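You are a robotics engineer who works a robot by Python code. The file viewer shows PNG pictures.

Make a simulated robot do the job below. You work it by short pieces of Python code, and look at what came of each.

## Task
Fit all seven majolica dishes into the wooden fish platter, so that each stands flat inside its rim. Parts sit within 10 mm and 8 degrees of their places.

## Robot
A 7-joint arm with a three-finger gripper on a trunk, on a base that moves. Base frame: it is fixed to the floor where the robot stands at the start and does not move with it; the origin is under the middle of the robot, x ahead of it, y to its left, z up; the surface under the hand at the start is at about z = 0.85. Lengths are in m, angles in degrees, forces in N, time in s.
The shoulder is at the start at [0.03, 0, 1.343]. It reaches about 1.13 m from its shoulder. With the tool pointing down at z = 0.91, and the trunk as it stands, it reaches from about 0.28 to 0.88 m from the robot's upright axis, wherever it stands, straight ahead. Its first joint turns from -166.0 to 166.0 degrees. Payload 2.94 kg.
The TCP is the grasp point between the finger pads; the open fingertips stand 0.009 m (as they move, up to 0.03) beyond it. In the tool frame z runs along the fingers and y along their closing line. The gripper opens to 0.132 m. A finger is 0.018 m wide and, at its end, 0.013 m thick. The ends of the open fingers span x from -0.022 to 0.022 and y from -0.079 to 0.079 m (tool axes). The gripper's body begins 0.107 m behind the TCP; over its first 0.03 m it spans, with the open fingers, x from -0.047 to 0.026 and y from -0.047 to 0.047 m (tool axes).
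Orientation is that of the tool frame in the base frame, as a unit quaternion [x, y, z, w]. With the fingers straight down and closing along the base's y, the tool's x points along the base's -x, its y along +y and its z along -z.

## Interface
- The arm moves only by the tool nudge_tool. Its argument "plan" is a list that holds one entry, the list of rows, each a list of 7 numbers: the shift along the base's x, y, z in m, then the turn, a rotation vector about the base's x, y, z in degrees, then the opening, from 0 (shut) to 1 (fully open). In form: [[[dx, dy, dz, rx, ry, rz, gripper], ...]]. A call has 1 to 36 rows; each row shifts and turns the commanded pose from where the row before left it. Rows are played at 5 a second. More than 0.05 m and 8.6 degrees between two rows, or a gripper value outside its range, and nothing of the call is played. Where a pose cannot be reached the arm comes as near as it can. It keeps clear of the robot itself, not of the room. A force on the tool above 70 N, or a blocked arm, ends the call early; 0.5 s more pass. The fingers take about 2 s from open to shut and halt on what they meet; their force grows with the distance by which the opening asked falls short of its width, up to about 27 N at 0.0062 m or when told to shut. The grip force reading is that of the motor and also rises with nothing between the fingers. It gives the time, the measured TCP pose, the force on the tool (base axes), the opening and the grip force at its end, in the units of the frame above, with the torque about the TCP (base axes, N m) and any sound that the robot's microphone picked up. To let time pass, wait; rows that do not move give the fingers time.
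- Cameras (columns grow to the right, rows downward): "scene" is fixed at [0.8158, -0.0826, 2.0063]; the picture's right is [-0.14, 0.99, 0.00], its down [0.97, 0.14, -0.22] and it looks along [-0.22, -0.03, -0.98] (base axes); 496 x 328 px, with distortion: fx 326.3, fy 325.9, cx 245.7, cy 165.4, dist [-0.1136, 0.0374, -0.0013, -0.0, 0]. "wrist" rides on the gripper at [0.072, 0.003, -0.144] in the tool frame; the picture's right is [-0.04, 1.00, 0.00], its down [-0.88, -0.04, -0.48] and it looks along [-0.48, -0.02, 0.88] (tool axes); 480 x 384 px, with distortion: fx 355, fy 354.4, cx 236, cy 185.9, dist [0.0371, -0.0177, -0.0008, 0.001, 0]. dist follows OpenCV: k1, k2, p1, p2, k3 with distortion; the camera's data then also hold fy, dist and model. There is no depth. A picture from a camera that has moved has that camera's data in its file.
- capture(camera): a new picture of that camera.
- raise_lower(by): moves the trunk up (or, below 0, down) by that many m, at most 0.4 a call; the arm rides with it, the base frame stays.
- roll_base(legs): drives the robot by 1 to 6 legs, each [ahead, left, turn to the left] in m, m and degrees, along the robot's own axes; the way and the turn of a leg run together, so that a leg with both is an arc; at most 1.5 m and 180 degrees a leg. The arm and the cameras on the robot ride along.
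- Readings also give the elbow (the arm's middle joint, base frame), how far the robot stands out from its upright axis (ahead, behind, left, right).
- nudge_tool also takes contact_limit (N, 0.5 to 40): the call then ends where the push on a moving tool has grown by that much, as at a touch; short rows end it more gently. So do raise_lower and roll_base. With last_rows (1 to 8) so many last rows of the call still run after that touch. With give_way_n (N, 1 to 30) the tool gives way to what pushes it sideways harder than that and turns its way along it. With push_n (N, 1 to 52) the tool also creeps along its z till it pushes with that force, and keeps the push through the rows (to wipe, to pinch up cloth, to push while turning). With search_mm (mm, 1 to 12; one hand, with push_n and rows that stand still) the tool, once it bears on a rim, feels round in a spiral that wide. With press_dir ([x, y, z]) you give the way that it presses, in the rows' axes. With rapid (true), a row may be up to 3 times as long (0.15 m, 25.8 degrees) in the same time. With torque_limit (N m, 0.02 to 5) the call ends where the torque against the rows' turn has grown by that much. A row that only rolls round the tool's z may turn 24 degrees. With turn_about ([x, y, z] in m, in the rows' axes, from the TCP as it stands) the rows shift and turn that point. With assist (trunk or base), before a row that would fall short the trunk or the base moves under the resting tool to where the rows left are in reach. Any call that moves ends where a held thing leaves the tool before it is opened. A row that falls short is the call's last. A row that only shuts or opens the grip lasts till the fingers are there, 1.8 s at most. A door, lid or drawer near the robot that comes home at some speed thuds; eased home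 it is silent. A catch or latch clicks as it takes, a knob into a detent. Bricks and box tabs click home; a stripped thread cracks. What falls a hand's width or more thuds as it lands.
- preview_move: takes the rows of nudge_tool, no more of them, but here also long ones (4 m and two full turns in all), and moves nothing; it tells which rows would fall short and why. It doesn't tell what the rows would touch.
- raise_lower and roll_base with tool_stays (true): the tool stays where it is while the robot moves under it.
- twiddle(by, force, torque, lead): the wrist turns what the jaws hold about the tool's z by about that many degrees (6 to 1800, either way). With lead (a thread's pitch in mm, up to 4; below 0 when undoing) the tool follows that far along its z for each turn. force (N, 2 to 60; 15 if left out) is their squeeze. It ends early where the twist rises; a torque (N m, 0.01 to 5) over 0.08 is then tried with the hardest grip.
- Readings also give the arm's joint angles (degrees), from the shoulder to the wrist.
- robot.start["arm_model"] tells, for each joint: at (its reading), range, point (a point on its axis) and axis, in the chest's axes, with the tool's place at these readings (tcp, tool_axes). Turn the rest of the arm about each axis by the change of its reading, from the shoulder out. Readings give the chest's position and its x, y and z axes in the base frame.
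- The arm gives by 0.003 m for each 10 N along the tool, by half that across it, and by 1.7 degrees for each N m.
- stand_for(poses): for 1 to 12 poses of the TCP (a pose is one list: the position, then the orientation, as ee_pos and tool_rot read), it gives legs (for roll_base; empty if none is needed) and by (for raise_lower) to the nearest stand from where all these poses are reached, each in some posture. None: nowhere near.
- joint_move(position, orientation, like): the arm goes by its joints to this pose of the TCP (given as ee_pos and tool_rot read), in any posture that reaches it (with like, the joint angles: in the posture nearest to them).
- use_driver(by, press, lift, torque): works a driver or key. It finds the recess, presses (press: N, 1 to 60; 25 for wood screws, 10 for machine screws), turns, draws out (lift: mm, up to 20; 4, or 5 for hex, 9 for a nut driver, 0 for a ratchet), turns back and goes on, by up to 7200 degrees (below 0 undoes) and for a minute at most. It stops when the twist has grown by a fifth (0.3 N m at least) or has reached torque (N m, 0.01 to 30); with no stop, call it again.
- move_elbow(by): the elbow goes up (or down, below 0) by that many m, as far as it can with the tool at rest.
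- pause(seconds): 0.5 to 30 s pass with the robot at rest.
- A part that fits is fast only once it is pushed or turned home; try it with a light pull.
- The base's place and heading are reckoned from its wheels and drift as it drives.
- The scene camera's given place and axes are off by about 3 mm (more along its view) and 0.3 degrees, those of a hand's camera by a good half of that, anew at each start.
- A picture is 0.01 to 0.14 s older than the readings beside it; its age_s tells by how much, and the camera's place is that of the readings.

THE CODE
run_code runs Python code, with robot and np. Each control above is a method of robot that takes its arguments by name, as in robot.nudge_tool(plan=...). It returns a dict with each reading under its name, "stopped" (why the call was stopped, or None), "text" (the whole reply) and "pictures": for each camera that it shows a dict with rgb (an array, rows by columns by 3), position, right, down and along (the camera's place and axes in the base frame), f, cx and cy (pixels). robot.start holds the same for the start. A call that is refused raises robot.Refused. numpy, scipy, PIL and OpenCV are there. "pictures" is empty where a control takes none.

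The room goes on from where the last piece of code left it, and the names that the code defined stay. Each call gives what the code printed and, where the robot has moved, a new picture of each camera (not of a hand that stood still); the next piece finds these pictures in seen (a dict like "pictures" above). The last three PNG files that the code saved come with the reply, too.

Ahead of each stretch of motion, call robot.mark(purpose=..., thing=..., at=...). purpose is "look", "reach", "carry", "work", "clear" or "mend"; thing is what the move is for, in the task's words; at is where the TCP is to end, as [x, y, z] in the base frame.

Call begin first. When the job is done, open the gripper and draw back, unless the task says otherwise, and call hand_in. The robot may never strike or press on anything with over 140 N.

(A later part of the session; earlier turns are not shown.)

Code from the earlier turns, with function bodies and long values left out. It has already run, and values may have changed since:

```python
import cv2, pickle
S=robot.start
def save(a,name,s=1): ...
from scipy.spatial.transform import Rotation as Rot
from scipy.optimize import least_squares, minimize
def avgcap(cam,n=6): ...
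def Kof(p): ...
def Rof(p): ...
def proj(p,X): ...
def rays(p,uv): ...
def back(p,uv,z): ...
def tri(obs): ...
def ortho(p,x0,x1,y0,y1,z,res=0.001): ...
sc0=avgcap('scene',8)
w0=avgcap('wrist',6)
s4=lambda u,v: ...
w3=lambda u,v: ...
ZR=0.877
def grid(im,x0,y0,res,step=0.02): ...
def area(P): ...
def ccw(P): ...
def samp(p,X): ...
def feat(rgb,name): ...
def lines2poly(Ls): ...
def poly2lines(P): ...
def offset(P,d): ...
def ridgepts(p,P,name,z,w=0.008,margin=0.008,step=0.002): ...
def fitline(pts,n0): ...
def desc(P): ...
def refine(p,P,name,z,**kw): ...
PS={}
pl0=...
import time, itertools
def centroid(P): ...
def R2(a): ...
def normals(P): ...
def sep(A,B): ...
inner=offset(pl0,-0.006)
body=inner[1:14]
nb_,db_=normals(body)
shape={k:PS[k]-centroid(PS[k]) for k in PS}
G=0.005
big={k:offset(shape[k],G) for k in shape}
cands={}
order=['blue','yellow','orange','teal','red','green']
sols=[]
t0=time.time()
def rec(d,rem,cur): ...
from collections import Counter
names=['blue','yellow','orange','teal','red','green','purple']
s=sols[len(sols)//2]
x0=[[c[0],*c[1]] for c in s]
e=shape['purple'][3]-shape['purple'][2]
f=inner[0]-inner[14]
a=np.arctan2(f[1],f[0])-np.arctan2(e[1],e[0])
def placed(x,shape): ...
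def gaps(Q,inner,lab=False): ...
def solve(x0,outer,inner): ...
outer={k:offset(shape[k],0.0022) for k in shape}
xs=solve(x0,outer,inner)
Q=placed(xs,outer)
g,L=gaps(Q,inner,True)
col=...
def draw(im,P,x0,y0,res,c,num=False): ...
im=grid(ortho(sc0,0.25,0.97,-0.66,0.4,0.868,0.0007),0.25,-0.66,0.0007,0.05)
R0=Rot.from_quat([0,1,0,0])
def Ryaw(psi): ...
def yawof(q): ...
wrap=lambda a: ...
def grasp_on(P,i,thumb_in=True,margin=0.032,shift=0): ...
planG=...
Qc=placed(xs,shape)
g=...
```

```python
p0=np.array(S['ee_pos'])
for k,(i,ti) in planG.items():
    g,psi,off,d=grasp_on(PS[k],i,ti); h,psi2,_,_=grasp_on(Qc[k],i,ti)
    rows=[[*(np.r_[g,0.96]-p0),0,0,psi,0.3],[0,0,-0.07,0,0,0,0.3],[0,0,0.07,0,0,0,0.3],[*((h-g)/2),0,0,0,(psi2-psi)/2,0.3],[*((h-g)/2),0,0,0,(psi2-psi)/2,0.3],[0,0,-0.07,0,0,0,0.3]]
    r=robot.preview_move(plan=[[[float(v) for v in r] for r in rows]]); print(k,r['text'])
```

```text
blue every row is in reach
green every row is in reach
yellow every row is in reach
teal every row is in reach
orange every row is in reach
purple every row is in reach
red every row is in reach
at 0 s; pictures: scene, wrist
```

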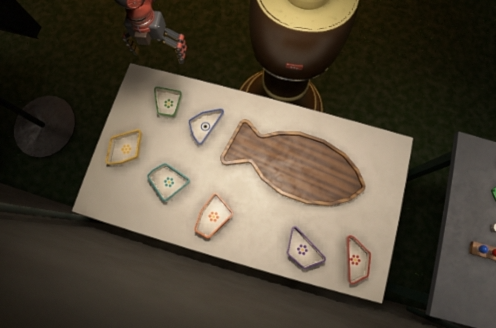

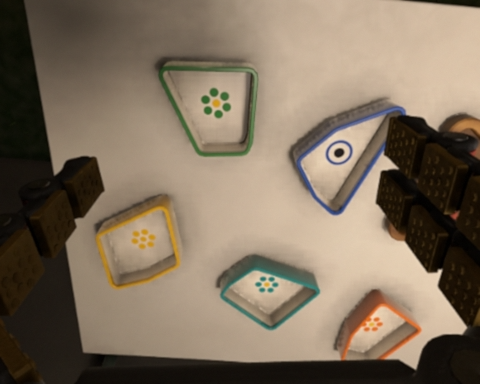

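```python
st={'p':np.array(S['ee_pos'],float),'R':Rot.from_quat(S['tool_rot']),'g':1.0,'last':S}
def show(r):
    R=Rot.from_quat(r['tool_rot']); z=R.apply([0,0,1])
    print('t',r['time'],'pos',r['ee_pos'],'yaw %.2f'%wrap(yawof(r['tool_rot'])),'lean',np.round(np.degrees(z[:2]),2),'F',r['ft_force'],'T',r['wrist_torque'],'w',r['grip_width'],r['grasp_force'],'j',r['joint angles'],'stop',r['stopped'])
    for l in r['text'].split('\n'):
        if 'sound' in l.lower() or 'mean' in l.lower() or 'short' in l.lower(): print('   ',l)
def rounded(pts,rad):
    pts=[np.array(p,float) for p in pts]; out=[pts[0]]
    for i in range(1,len(pts)-1):
        a,b,c=pts[i-1],pts[i],pts[i+1]; la=np.linalg.norm(b-a); lc=np.linalg.norm(c-b)
        u=b+(a-b)/la*min(rad,la*0.45); v=b+(c-b)/lc*min(rad,lc*0.45)
        out+=[(1-s)**2*u+2*s*(1-s)*b+s*s*v for s in np.linspace(0,1,20)]
    out.append(pts[-1]); out=np.array(out)
    d=np.r_[0,np.cumsum(np.linalg.norm(np.diff(out,axis=0),axis=1))]+np.arange(len(out))*1e-12
    s=np.linspace(0,d[-1],400); return np.stack([np.interp(s,d,out[:,c]) for c in range(3)],1),s
def mkrows(via,R1=None,turn=None,g=None,v=0.04,w=7.8,rad=0.06,hold0=0.0,hold1=0.0,nmin=3):
    # one flowing path through the way points; the turn and the opening change on the way
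    P,s=rounded([st['p']]+list(via),rad); Ra=st['R']; R1=Ra if R1 is None else R1; g=st['g'] if g is None else g
    d=wrap(yawof(R1.as_quat())-yawof(Ra.as_quat()))
    if turn is not None: d+=360*round((turn-d)/360)
    rest=((Rot.from_euler('z',d,degrees=True)*Ra).inv()*R1).as_rotvec()
    u=np.clip((s-hold0)/max(s[-1]-hold0-hold1,1e-9),0,1)
    cost=np.r_[0,np.cumsum(np.maximum(np.diff(s)/v,np.diff(u)*np.hypot(d,np.degrees(np.linalg.norm(rest)))/w))]
    n=max(nmin,int(np.ceil(cost[-1]+2)))
    assert n<=36,n
    sp=np.minimum(1,np.minimum(np.arange(1,n+1),np.arange(n,0,-1))/3); c=np.cumsum(sp)/sp.sum()*cost[-1]
    rows=[]; pp=st['p']; Rp=Ra
    for ci in c:
        p=np.array([np.interp(ci,cost,P[:,k]) for k in range(3)]); ui=np.interp(ci,cost,u)
        Ri=Rot.from_euler('z',d*ui,degrees=True)*Ra*Rot.from_rotvec(rest*ui)
        rows.append([float(x) for x in [*(p-pp),*(Ri*Rp.inv()).as_rotvec(degrees=True),np.clip(st['g']+(g-st['g'])*ui,0,1)]]); pp=p; Rp=Ri
    return rows,pp,Rp,g
def go(via,R1=None,turn=None,g=None,opts={},still=0,**kw):
    rows,p,R,g=mkrows(via,R1,turn,g,**kw)
    rows+=[[0,0,0,0,0,0,float(g)]]*still
    pv=robot.preview_move(plan=[rows])['text']
    assert 'every row is in reach' in pv,pv
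    r=robot.nudge_tool(plan=[rows],**opts); st.update(p=p,R=R,g=g,last=r)
    print('cmd',np.round(p,4),'yaw %.2f'%wrap(yawof(R.as_quat())),len(rows),'rows')
    if r['stopped']: st.update(p=np.array(r['ee_pos'],float),R=Rot.from_quat(r['tool_rot']))
    show(r); return r
V={}
def snap(name,n=6):
    p=avgcap('wrist',n); r=robot.capture(camera='wrist'); r=r if 'ee_pos' in r else st['last']
    p['ee']=np.array(r['ee_pos'],float); p['q']=np.array(r['tool_rot'],float); p['w']=r['grip_width']; V[name]=p; return p
w0['ee']=np.array(S['ee_pos']); w0['q']=np.array(S['tool_rot']); w0['w']=S['grip_width']; V['start']=w0
g,psi,_,_=grasp_on(PS['blue']+[0.002,-0.003],1,True)
robot.mark(purpose='reach',thing='blue majolica dish (head)',at=[*map(float,g),0.888])
r=go([[*g,1.0],[*g,0.95]],Ryaw(psi),g=0.24)
p=snap('blue_pre'); save(p['rgb'],'a.png',3)
```

```text
cmd [ 0.4454 -0.2645  0.95  ] yaw -24.44 10 rows
t 3.1 pos [0.444, -0.2632, 0.9505] yaw -24.13 lean [0.16 0.2 ] F [0.1, 0.6, 0.1] T [0.04, -0.01, 0.0] w 0.0319 0.0 j [32.6, 25.2, 40.1, 96.4, 0.7, 18.0, -9.2] stop None
at 3 s; pictures: scene, wrist, a.png
```

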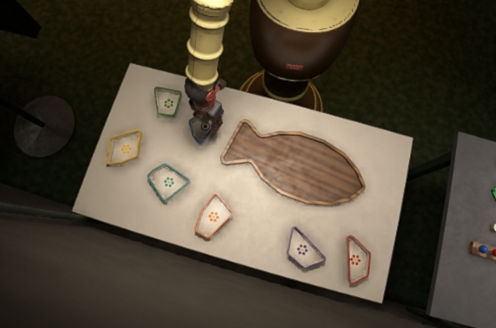

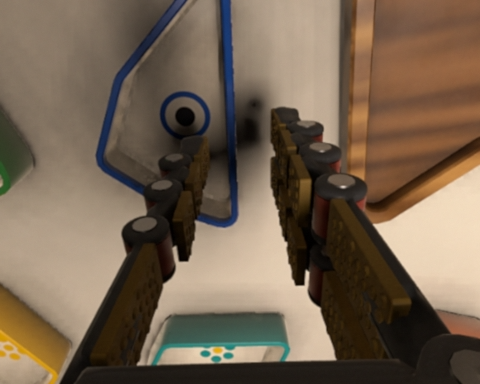

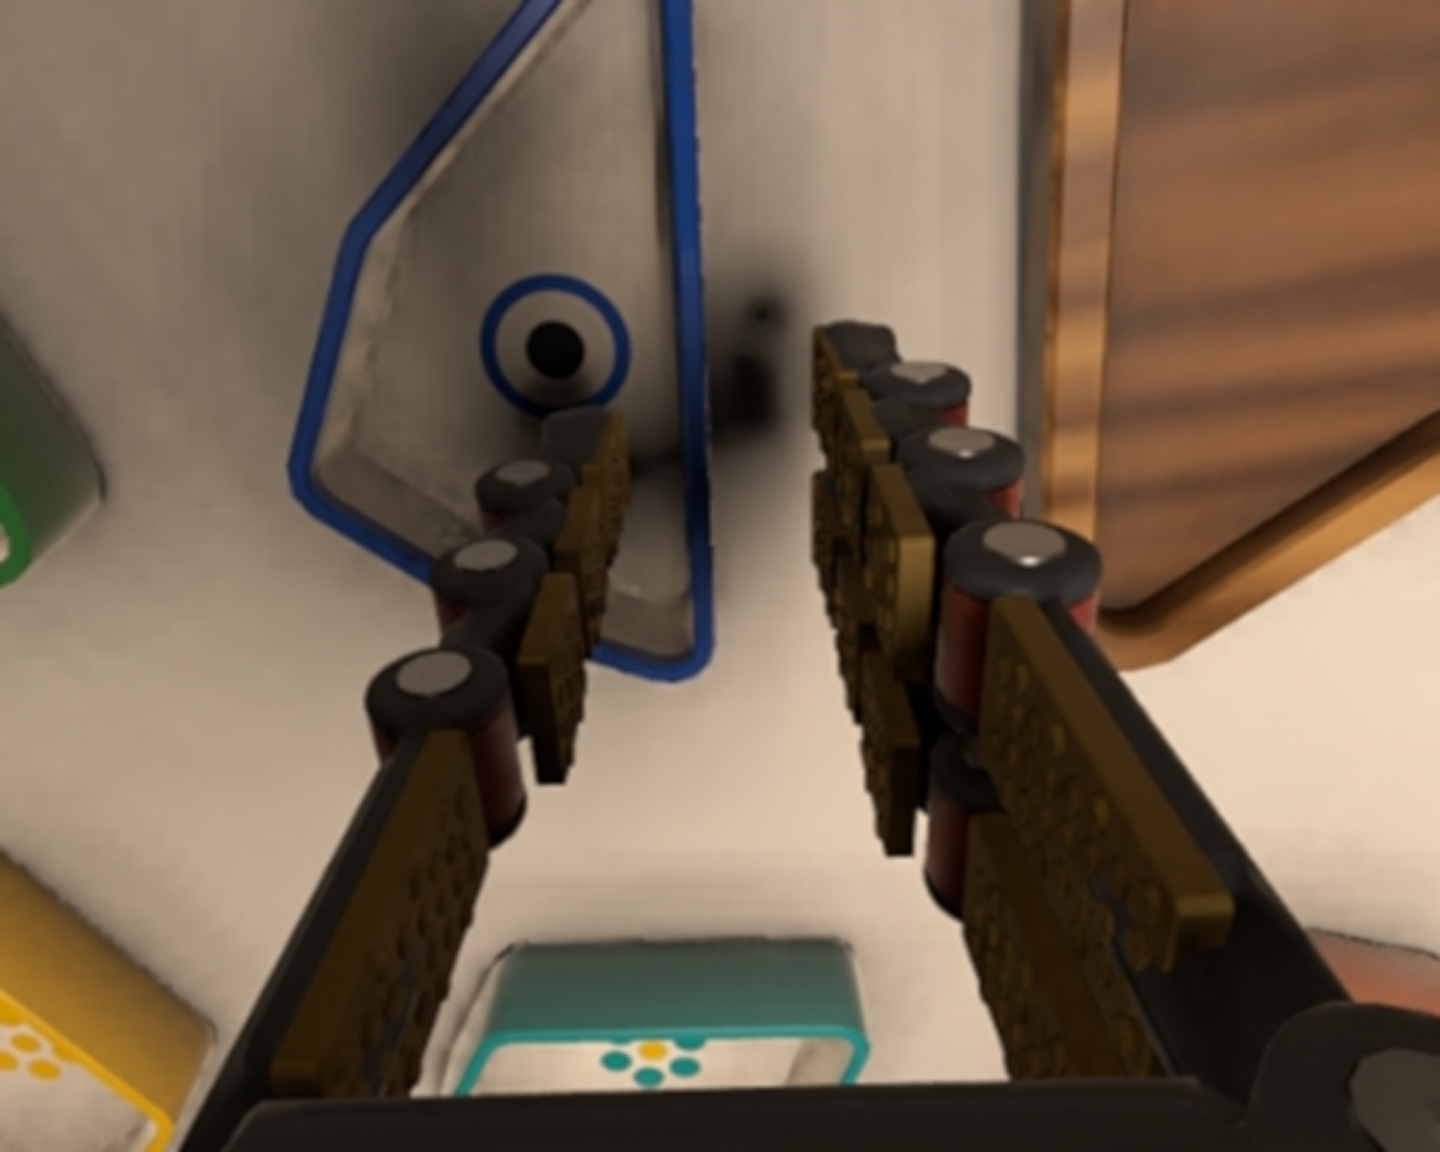

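```python
def toolcam(p):
    R=Rot.from_quat(p['q']); q=dict(p); q['position']=R.inv().apply(p['position']-p['ee'])
    for k in ['right','down','along']: q[k]=R.inv().apply(p[k])
    return q
p=V['blue_pre']; t=toolcam(p); print(p['ee'],p['q'],t['position'],t['right'],t['down'],t['along']); t0_=toolcam(w0); print(t0_['position'],t0_['right'],t0_['down'],t0_['along'])
print(robot.capture(camera='wrist')['text'])
def onx(t,uv,x):
    d=rays(t,uv)[0]; return t['position']+d*(x-t['position'][0])/d[0]
print('thumb tip',onx(t,w3(620,410),0.009),onx(t,w3(548,415),0.009)); print('finger tip',onx(t,w3(814,328),0.022),onx(t,w3(890,325),0.022),onx(t,w3(812,472),-0.004))
print('open',onx(t0_,w3(288,473),0.009),onx(t0_,w3(312,570),-0.009),onx(t0_,w3(1172,353),0.022),onx(t0_,w3(1130,603),-0.022))
print('eye',tri([(w0,w3(1017,457)),(p,w3(555,349))]))
print('teal',tri([(w0,w3(800,853)),(p,w3(653,1051))]))
print('nose',tri([(w0,w3(896,488)),(p,w3(301,482))]))
for z in [0.874,0.877,0.88]:
    for q in [w0,p]:
        P,R=refine(q,PS['blue']+[0.002,-0.003],'blue',z); print(z,np.round(P[[1,3,4]].ravel(),4),desc(P),[round(np.median(r[:,2])*1000,1) for r in R if len(r)])
save(np.hstack([grid(ortho(q,0.33,0.58,-0.38,-0.13,ZR,0.0004),0.33,-0.38,0.0004) for q in [w0,p]]),'a.png')
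```

```text
[ 0.444  -0.2632  0.9505] [0.209 0.978 0.002 0.001] [ 0.07219332  0.00437671 -0.14386333] [-0.04189365  0.99909062  0.00247226] [-0.87969908 -0.03580393 -0.47427465] [-0.47370174 -0.02197487  0.88034412]
[ 0.07199571  0.0031563  -0.1445563 ] [-0.04130423  0.9991846   0.0012154 ] [-0.87862248 -0.03574188 -0.47625812] [-0.4758019 -0.0207502  0.8792502]
taken
thumb tip [ 0.009      -0.01389802  0.02832115] [ 0.009      -0.0260781   0.02721158]
finger tip [0.022      0.0190276  0.02778913] [0.022      0.03136692 0.02763125] [-0.004       0.01890266  0.02859613]
open [ 0.009      -0.06338569  0.0038676 ] [-0.009      -0.0644556   0.00606326] [0.022      0.06719653 0.00473219] [-0.022       0.06899416  0.00839035]
eye (array([ 0.43042822, -0.29535098,  0.85149083]), [array([-0.17,  0.43]), array([-0.1 , -0.87])])
teal (array([ 0.65847311, -0.3907104 ,  0.85215353]), [array([0.1, 0.4]), array([-0.29, -0.61])])
nose (array([ 0.42686924, -0.35230014,  0.88215327]), [array([ 0.28, -0.98]), array([0.35, 1.92])])
0.874 [ 0.5165 -0.2953  0.3891 -0.3083  0.4295 -0.3546]  <0:161.7> 46.7 <1:69.3> 170.8 <2:47.0> 88.8 <3:157.2> 61.5 <4:104.8> 59.9  A=92.0 [np.float64(4.4), np.float64(5.0), np.float64(5.4), np.float64(5.0), np.float64(4.9)]
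0.874 [ 0.5252 -0.3033  0.3888 -0.314   0.4283 -0.3594]  <0:1.7> 199.0 <1:229.9> 184.9 <2:45.5> 93.2 <3:158.9> 60.2 <4:104.0> 310.8  A=103.9 [np.float64(4.9), np.float64(4.5), np.float64(4.4)]
0.877 [ 0.5145 -0.2962  0.3881 -0.3091  0.4282 -0.3551]  <0:161.7> 46.4 <1:69.2> 169.6 <2:47.1> 88.1 <3:157.2> 61.0 <4:104.8> 59.5  A=90.7 [np.float64(4.3), np.float64(5.0), np.float64(5.4), np.float64(5.0), np.float64(4.9)]
0.877 [ 0.5161 -0.299   0.3891 -0.3133  0.4281 -0.3582]  <0:165.2> 40.0 <1:67.8> 175.4 <2:45.0> 93.1 <3:159.4> 59.5 <4:102.6> 66.9  A=92.5 [np.float64(5.1), np.float64(4.8), np.float64(4.4), np.float64(4.3), np.float64(5.1)]
0.88 [ 0.5124 -0.2971  0.387  -0.3099  0.4268 -0.3556]  <0:161.7> 45.9 <1:69.4> 168.3 <2:47.0> 87.5 <3:157.2> 60.6 <4:104.8> 59.1  A=89.4 [np.float64(4.3), np.float64(5.0), np.float64(5.4), np.float64(5.0), np.float64(4.9)]
0.88 [ 0.5133 -0.2976  0.3889 -0.312   0.4272 -0.3561]  <0:161.1> 39.5 <1:70.6> 171.7 <2:45.1> 91.5 <3:159.3> 58.4 <4:103.9> 65.9  A=90.1 [np.float64(5.0), np.float64(4.7), np.float64(4.4), np.float64(4.3), np.float64(5.0)]
at 3 s; pictures: a.png
```

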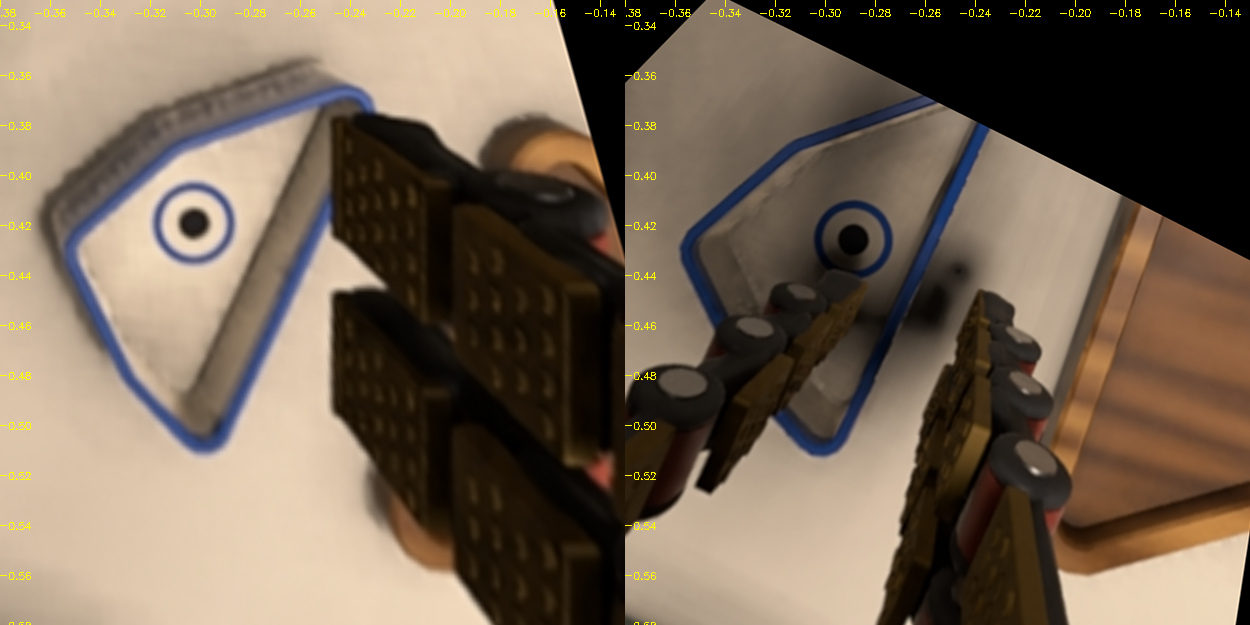

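```python
HE_p=t0_['position'].copy(); HE_R=Rof(t0_)   # camera axes (rows) in the tool frame
def eeof(p):
    Rt=Rof(p).T@HE_R; return p['position']-Rt@HE_p,Rot.from_matrix(Rt)
def snap(name,n=6):
    p=avgcap('wrist',n); e,R=eeof(p); p['ee']=e; p['q']=R.as_quat(); p['w']=st['last']['grip_width']; V[name]=p
    print('rest',np.round(e,4),'yaw %.2f'%wrap(yawof(p['q'])),np.round(np.degrees(R.apply([0,0,1])[:2]),2)); return p
p=snap('blue_pre')
P,R=refine(p,PS['blue']+[0.002,-0.003],'blue',0.881); n,d=poly2lines(P)[1]
g=g+n*(d-0.0015-n@g); psi=np.degrees(np.arctan2(n[1],n[0]))-90; print(g,psi)
assert abs(psi+24.4)<2 and np.linalg.norm(g-st['p'][:2])<0.005
r=go([[*g,0.92],[*g,0.891]],Ryaw(psi),v=0.02)
def grip(g,n=1):
    r=robot.nudge_tool(plan=[[[0,0,0,0,0,0,float(g)]]*n]); st.update(g=g,last=r); show(r); return r
p=snap('blue_low')
assert abs(r['ft_force'][2])<3
grip(0,2)
p2=snap('blue_grip'); save(np.hstack([p['rgb'],p2['rgb']]),'a.png',2)
```

```text
rest [ 0.4439 -0.262   0.9496] yaw -24.16 [0.01 0.2 ]
[ 0.44403061 -0.26755631] -24.591674440242684
cmd [ 0.444  -0.2676  0.891 ] yaw -24.59 5 rows
t 4.5 pos [0.4416, -0.2659, 0.8932] yaw -24.60 lean [0.02 0.11] F [-2.1, 0.2, -0.4] T [0.0, 0.05, -0.05] w 0.0325 0.1 j [33.0, 32.0, 41.9, 91.8, 0.7, 14.1, -9.1] stop None
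rest [ 0.4422 -0.2647  0.8922] yaw -24.71 [-0.06  0.19]
t 5.9 pos [0.4432, -0.267, 0.8935] yaw -24.49 lean [-0.2   0.16] F [0.0, -0.5, 0.5] T [-0.02, 0.0, 0.08] w 0.006 26.4 j [33.0, 32.1, 41.9, 91.8, 0.6, 14.3, -9.0] stop None
    mean force: [-0.7, -0.46, 0.24]
rest [ 0.442  -0.2664  0.8935] yaw -24.57 [-0.12  0.24]
at 6 s; pictures: scene, wrist, a.png
```

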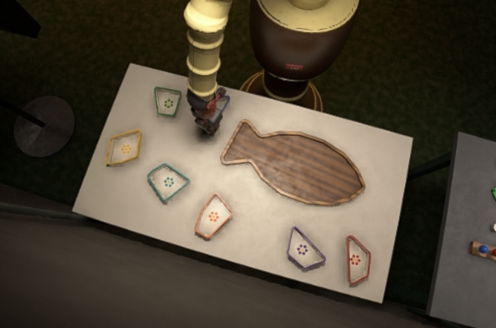

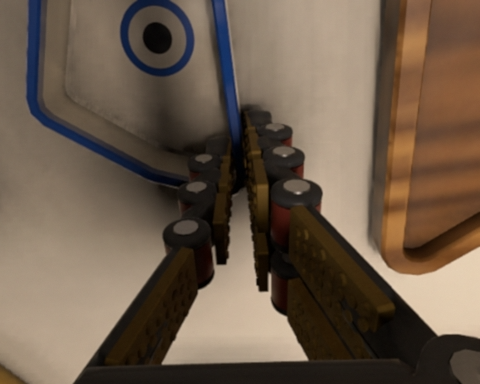

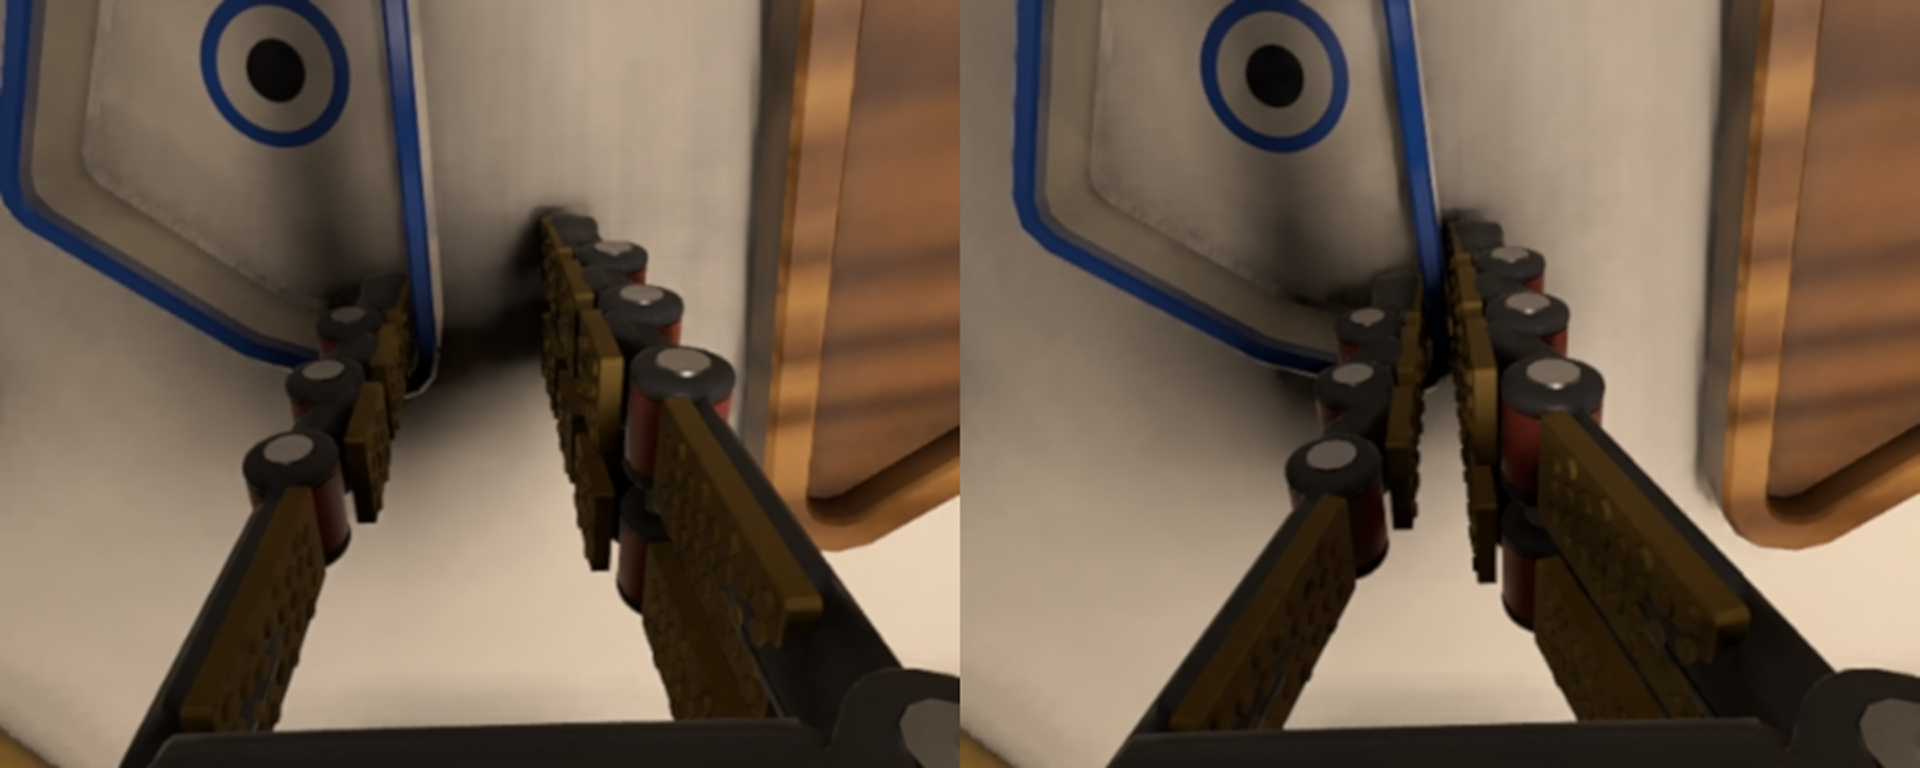

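```python
save(np.hstack([grid(ortho(V[k],0.35,0.60,-0.38,-0.16,0.881,0.0004),0.35,-0.38,0.0004) for k in ['blue_pre','blue_low','blue_grip']]),'a.png')
save(np.hstack([grid(ortho(V[k],0.35,0.60,-0.38,-0.16,0.865,0.0004),0.35,-0.38,0.0004) for k in ['blue_pre','blue_low','blue_grip']]),'b.png')
gam=lambda a:255*(np.clip(a,0,255)/255)**0.6
save(np.hstack([gam(V[k]['rgb'][0:260,130:330]) for k in ['blue_low','blue_grip']]),'c.png',4)
w2=lambda u,v:np.array([(u+.5)/2-.5,(v+.5)/2-.5])
print(back(V['blue_pre'],w3(555,349),0.8515),back(V['blue_low'],w2(276,69),0.8515),back(V['blue_grip'],w2(315,75),0.8515))
```

```text
[[ 0.43099754 -0.2956073   0.8515    ]] [[ 0.37233496 -0.28175446  0.8515    ]] [[ 0.3773461  -0.27632354  0.8515    ]]
at 6 s; pictures: a.png, b.png, c.png
```

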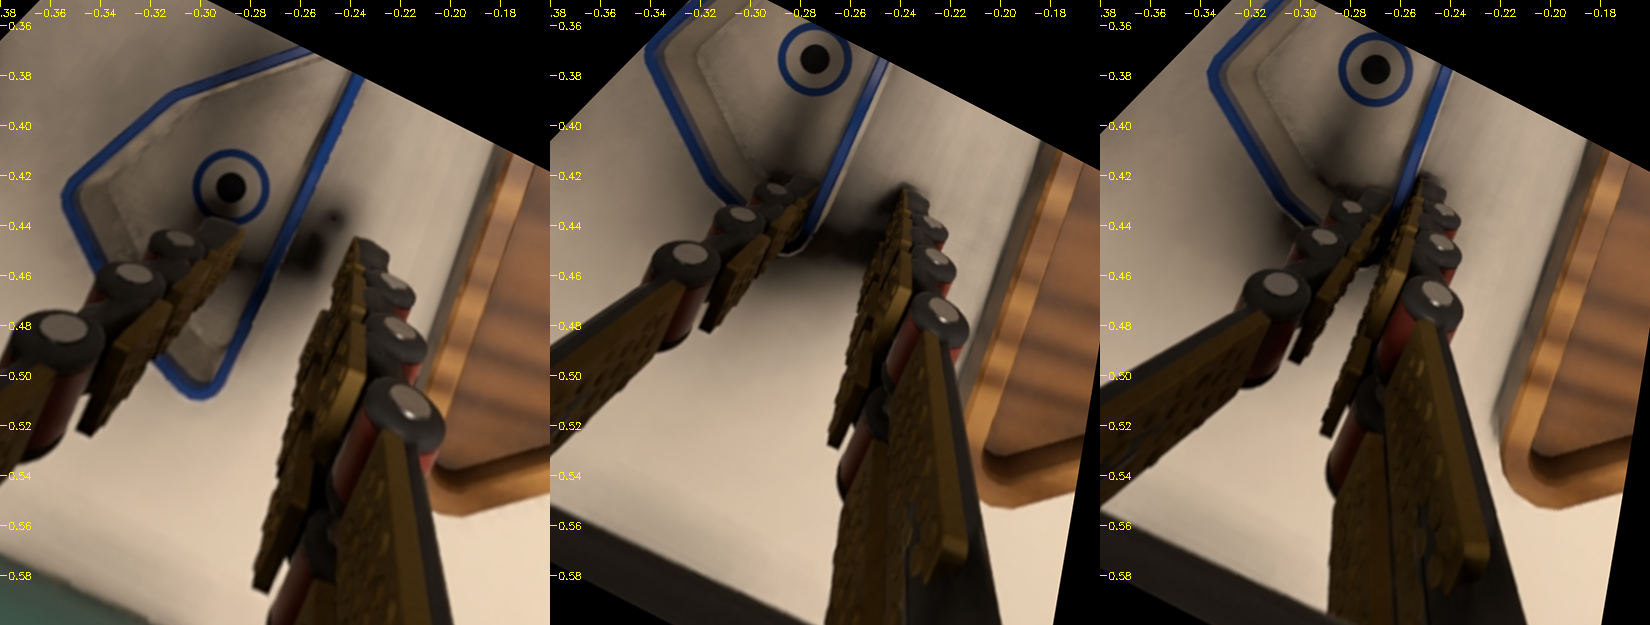

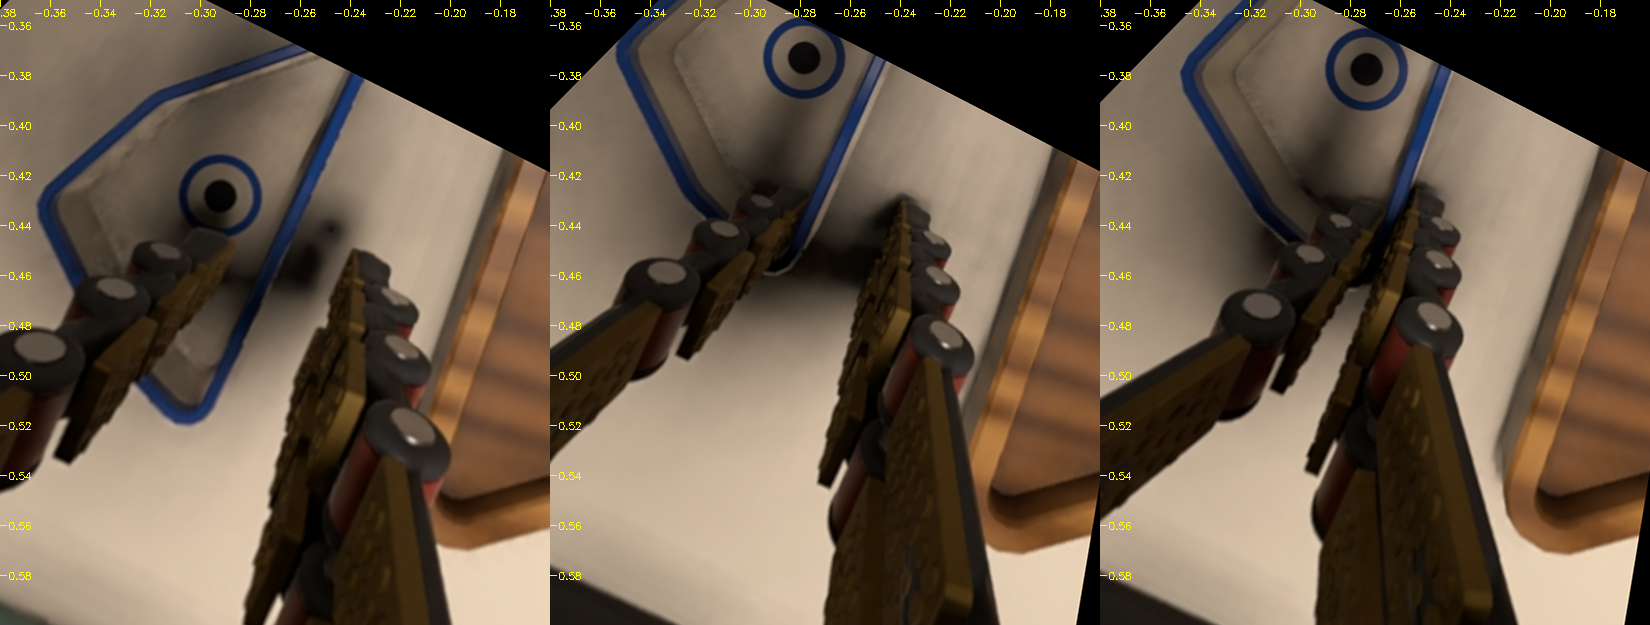

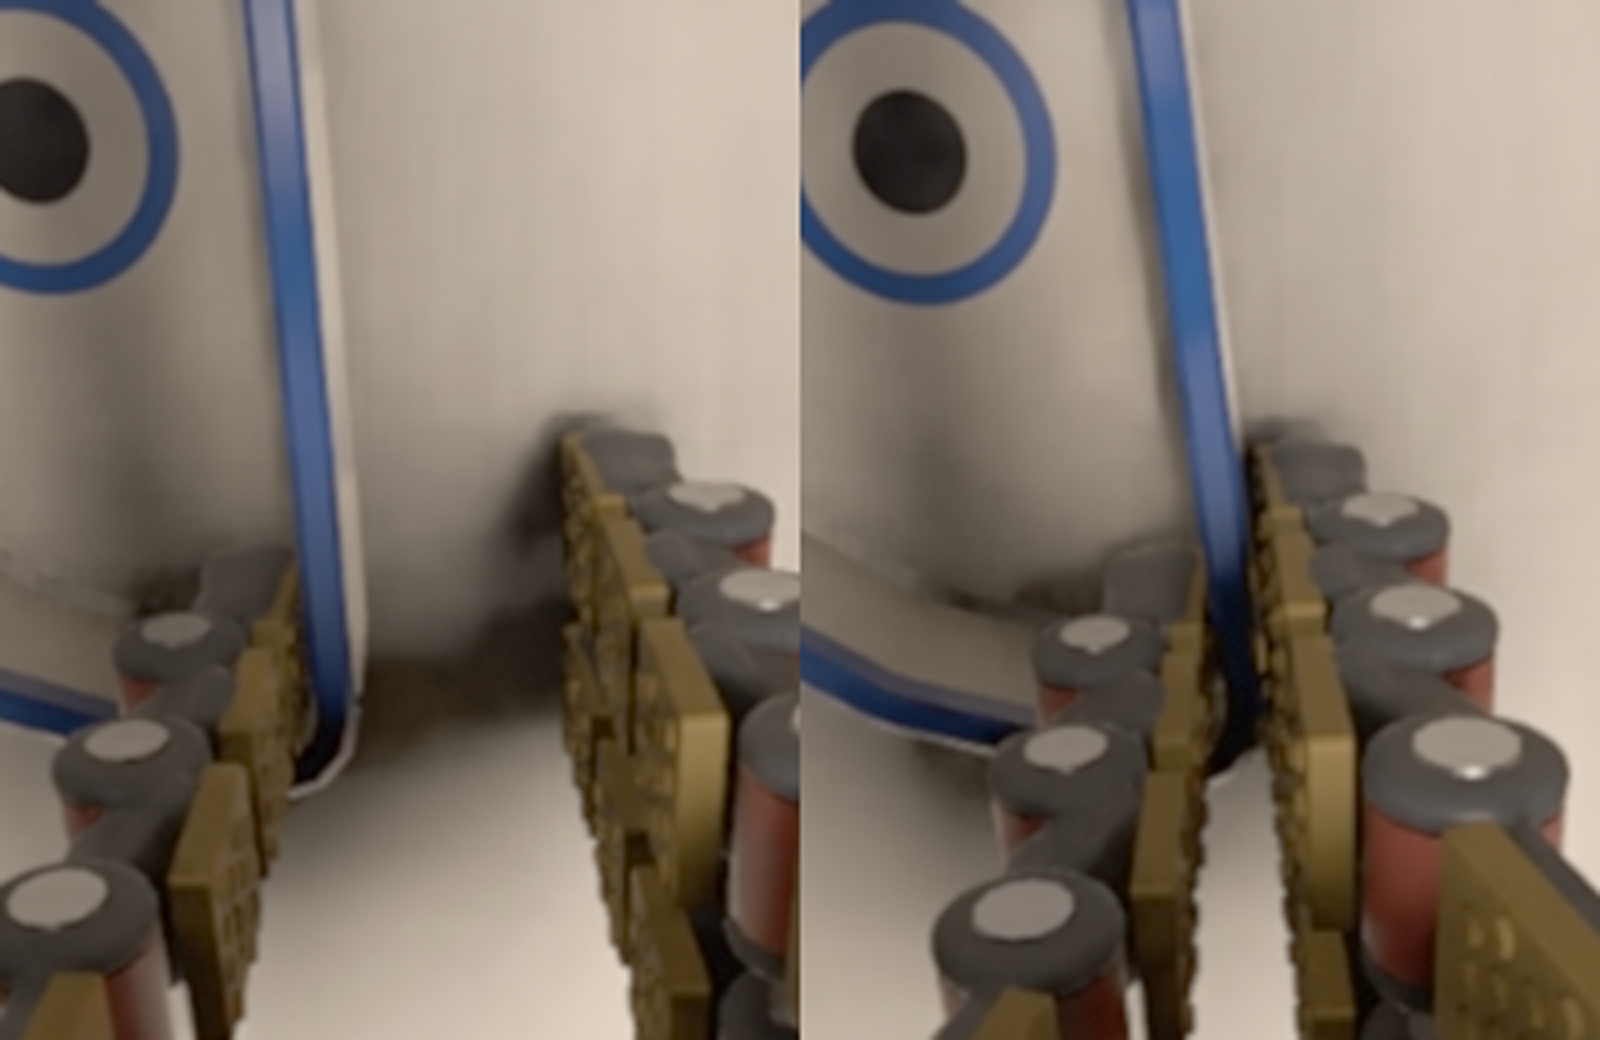

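```python
def fitpose2(p,Sh,x,name,z,ws=(0.009,0.006),minc=0.25,wr=(0.003,0.0075)):
    x=np.array(x,float)
    for w in ws:
        P=Sh@R2(x[0]).T+x[1:]; R=ridgepts(p,P,name,z,w=w)
        R=[r[(r[:,3]>minc)&(r[:,2]>wr[0])&(r[:,2]<wr[1])] for r in R]
        H,W=p['rgb'].shape[:2]
        def ins(r):
            uv=proj(p,np.c_[r[:,:2],np.full(len(r),z)]); return r[(uv[:,0]>6)&(uv[:,0]<W-7)&(uv[:,1]>6)&(uv[:,1]<H-7)]
        R=[ins(r) for r in R]
        def f(x):
            n,d=normals(Sh@R2(x[0]).T+x[1:]); return np.concatenate([r[:,:2]@n[i]-d[i] for i,r in enumerate(R)])*1000
        s=least_squares(f,x,loss='soft_l1',f_scale=0.3,x_scale=[0.02,.001,.001]); x=s.x
    return x,[len(r) for r in R],np.sqrt(np.mean(s.fun**2))
xb,n,e=fitpose2(V['blue_grip'],shape['blue'],[np.radians(5),0.3775,-0.2765],'blue',0.881); print(np.degrees(xb[0]),xb[1:],n,e)
sc1=avgcap('scene',4)
for k in names[1:]:
    a=fitpose2(sc0,shape[k],[0,*centroid(PS[k])],k,ZR,minc=0.05,wr=(0,1))[0]; b=fitpose2(sc1,shape[k],a,k,ZR,minc=0.05,wr=(0,1))[0]; print(k,np.round((b-a)*[57.3,1000,1000],1))
Pb=shape['blue']@R2(xb[0]).T+xb[1:]; print(grasp_on(Pb,1,True))
save(sc1['rgb'][50:315,60:430],'a.png',3)
```

```text
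5.551459622940681 [ 0.37755306 -0.27702664] [6, 37, 0, 18, 24] 0.526986913746544
yellow [-0.1 -0.   0.1]
orange [-0.  0. -0.]
teal [-0.1  0.  -0. ]
red [-0.  0.  0.]
green [0.1 0.3 0.3]
purple [-0. -0.  0.]
(array([ 0.38807202, -0.24628825]), np.float64(-18.891411681908835), np.float64(0.0), np.float64(0.032488414759860994))
at 6 s; pictures: a.png
```

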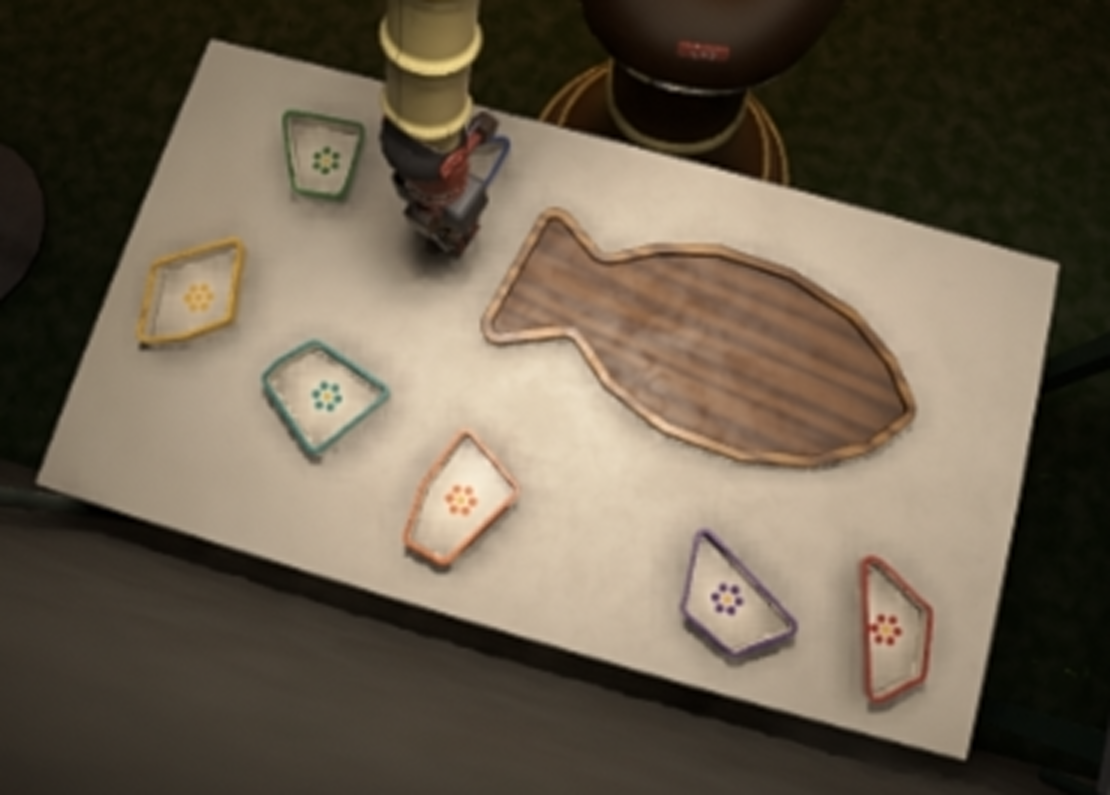

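```python
print(st['last']['pictures']['wrist']['position'],V['blue_grip']['position'])
st['p']=st['p']+[-0.0015,0.0015,0.001]   # my record of the commanded pose began from one noisy reading
g,psi,_,_=grasp_on(offset(Pb,-0.0015),1,True)
robot.mark(purpose='mend',thing='blue majolica dish (head)',at=[*map(float,g),0.891])
grip(0.11)
r=go([[*g,0.891]],Ryaw(psi),g=0.2,v=0.015)
p=snap('blue_low2')
xb,n,e=fitpose2(p,shape['blue'],xb,'blue',0.881,ws=(0.014,0.009,0.006)); print(np.degrees(xb[0]),xb[1:],n,e)
Pb=shape['blue']@R2(xb[0]).T+xb[1:]; print(grasp_on(offset(Pb,-0.0015),1,True))
```

```text
Traceback (most recent call last):
  File "code14", line 2, in <module>
    print(st['last']['pictures']['wrist']['position'],V['blue_grip']['position'])
          ~~~~~~~~~~~~~~~~~~~~~~^^^^^^^^^
KeyError: 'wrist'
at 6 s; pictures: none, as the robot has not moved
```

```python
st['p']=st['p']+[-0.0015,0.0015,0.001]   # my record of the commanded pose began from one noisy reading
g,psi,_,_=grasp_on(offset(Pb,-0.0015),1,True)
robot.mark(purpose='mend',thing='blue majolica dish (head)',at=[*map(float,g),0.891])
grip(0.11)
r=go([[*g,0.891]],Ryaw(psi),g=0.2,v=0.015)
p=snap('blue_low2')
xb,n,e=fitpose2(p,shape['blue'],xb,'blue',0.881,ws=(0.014,0.009,0.006)); print(np.degrees(xb[0]),xb[1:],n,e)
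Pb=shape['blue']@R2(xb[0]).T+xb[1:]; print(grasp_on(offset(Pb,-0.0015),1,True))
```

```text
t 6.9 pos [0.4429, -0.2669, 0.8938] yaw -24.60 lean [-0.19 -0.31] F [-0.9, -0.6, 0.2] T [0.0, 0.01, -0.04] w 0.0147 0.1 j [32.8, 31.9, 41.9, 91.9, -0.9, 14.0, -7.4] stop None
    mean force: [-0.09, -0.25, -0.33]
cmd [ 0.3879 -0.2478  0.891 ] yaw -18.89 6 rows
t 8.4 pos [0.3889, -0.2478, 0.893] yaw -18.87 lean [ 0.23 -0.04] F [0.2, -0.9, 0.1] T [0.0, 0.02, -0.01] w 0.026 0.1 j [34.9, 27.6, 45.6, 98.4, 1.5, 7.8, -17.6] stop None
rest [ 0.3879 -0.2477  0.8913] yaw -19.04 [0.23 0.2 ]
4.100312485615725 [ 0.37835921 -0.27551428] [11, 62, 24, 24, 15] 0.3514983724754192
(array([ 0.38940613, -0.24656029]), np.float64(-20.342558819233744), np.float64(0.0), np.float64(0.031247606795715345))
at 8 s; pictures: scene, wrist
```

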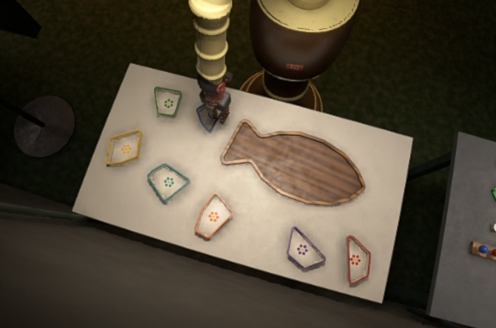

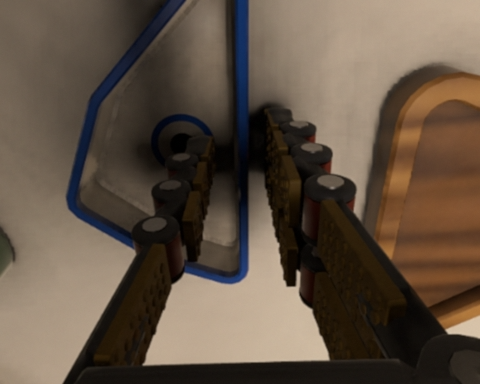

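```python
robot.mark(purpose='reach',thing='blue majolica dish (head)',at=[*map(float,st['p'])])
r=grip(0,2); p=snap('blue_grip2')
xb,n,e=fitpose2(p,shape['blue'],xb,'blue',0.881); print(np.degrees(xb[0]),xb[1:],n,e)
assert r['grasp_force']>20 and 0.001<r['grip_width']<0.007 and np.linalg.norm(xb[1:]-[0.378,-0.276])<0.006
def tcp_for(xnow,ee,yaw,xt):
    da=xt[0]-xnow[0]; return xt[1:]+R2(da)@(ee[:2]-xnow[1:]),yaw+np.degrees(da)
h,psi2=tcp_for(xb,p['ee'],yawof(p['q']),xs[0:3]); print(h,wrap(psi2))
robot.mark(purpose='carry',thing='blue majolica dish (head)',at=[*map(float,h),0.898])
r=go([[*st['p'][:2],0.99],[*h,0.99]],Ryaw(psi2),turn=175,hold0=0.035,v=0.035)
p=snap('blue_hi'); print(r['pictures']['wrist']['position'],p['position']); save(np.hstack([V['blue_grip2']['rgb'],p['rgb']]),'a.png',2)
```

```text
t 10.2 pos [0.3889, -0.248, 0.8934] yaw -18.87 lean [ 0.23 -0.04] F [-0.9, 0.6, 0.8] T [0.06, 0.17, -0.05] w 0.0047 25.4 j [35.0, 27.6, 45.6, 98.4, 1.5, 8.0, -17.6] stop None
    mean force: [0.01, 0.39, 0.2]
rest [ 0.3878 -0.2479  0.8917] yaw -19.06 [0.17 0.24]
5.758519833194628 [ 0.37810599 -0.2773033 ] [2, 66, 25, 24, 24] 0.44151659053994363
[0.56460419 0.21070352] 155.50353594729677
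cmd [0.5646 0.2107 0.99  ] yaw 155.50 26 rows
t 16.6 pos [0.5651, 0.2132, 0.9916] yaw 155.51 lean [-0.36 -0.04] F [0.8, -0.2, -1.3] T [-0.04, 0.05, -0.02] w 0.0047 25.8 j [-21.5, 29.2, 34.1, 86.9, 0.3, 29.8, -134.3] stop None
rest [0.5644 0.2117 0.9902] yaw 155.37 [-0.29 -0.04]
Traceback (most recent call last):
  File "code16", line 11, in <module>
    p=snap('blue_hi'); print(r['pictures']['wrist']['position'],p['position']); save(np.hstack([V['blue_grip2']['rgb'],p['rgb']]),'a.png',2)
                             ~~~~~~~~~~~~~^^^^^^^^^
KeyError: 'wrist'
at 17 s; pictures: scene, wrist
```

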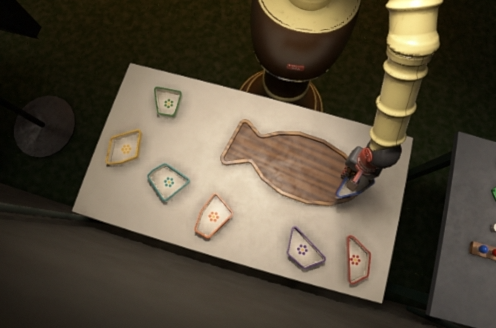

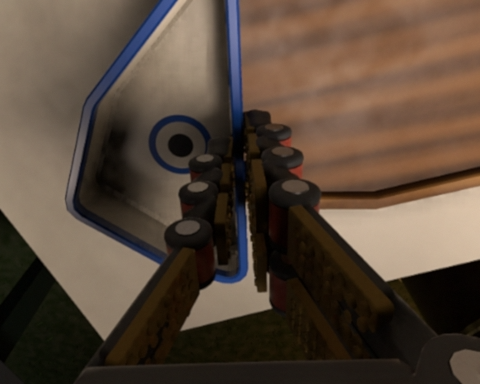

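```python
save(np.hstack([V['blue_grip2']['rgb'],V['blue_hi']['rgb']]),'a.png',2)
save(np.hstack([gam(V['blue_pre']['rgb'][40:300,320:480]),gam(V['blue_low']['rgb'][40:300,320:480]),gam(V['blue_grip2']['rgb'][40:300,320:480])]),'b.png',4)
save(gam(V['blue_hi']['rgb'][130:260,300:480]),'c.png',8)
```

```text
at 17 s; pictures: a.png, b.png, c.png
```

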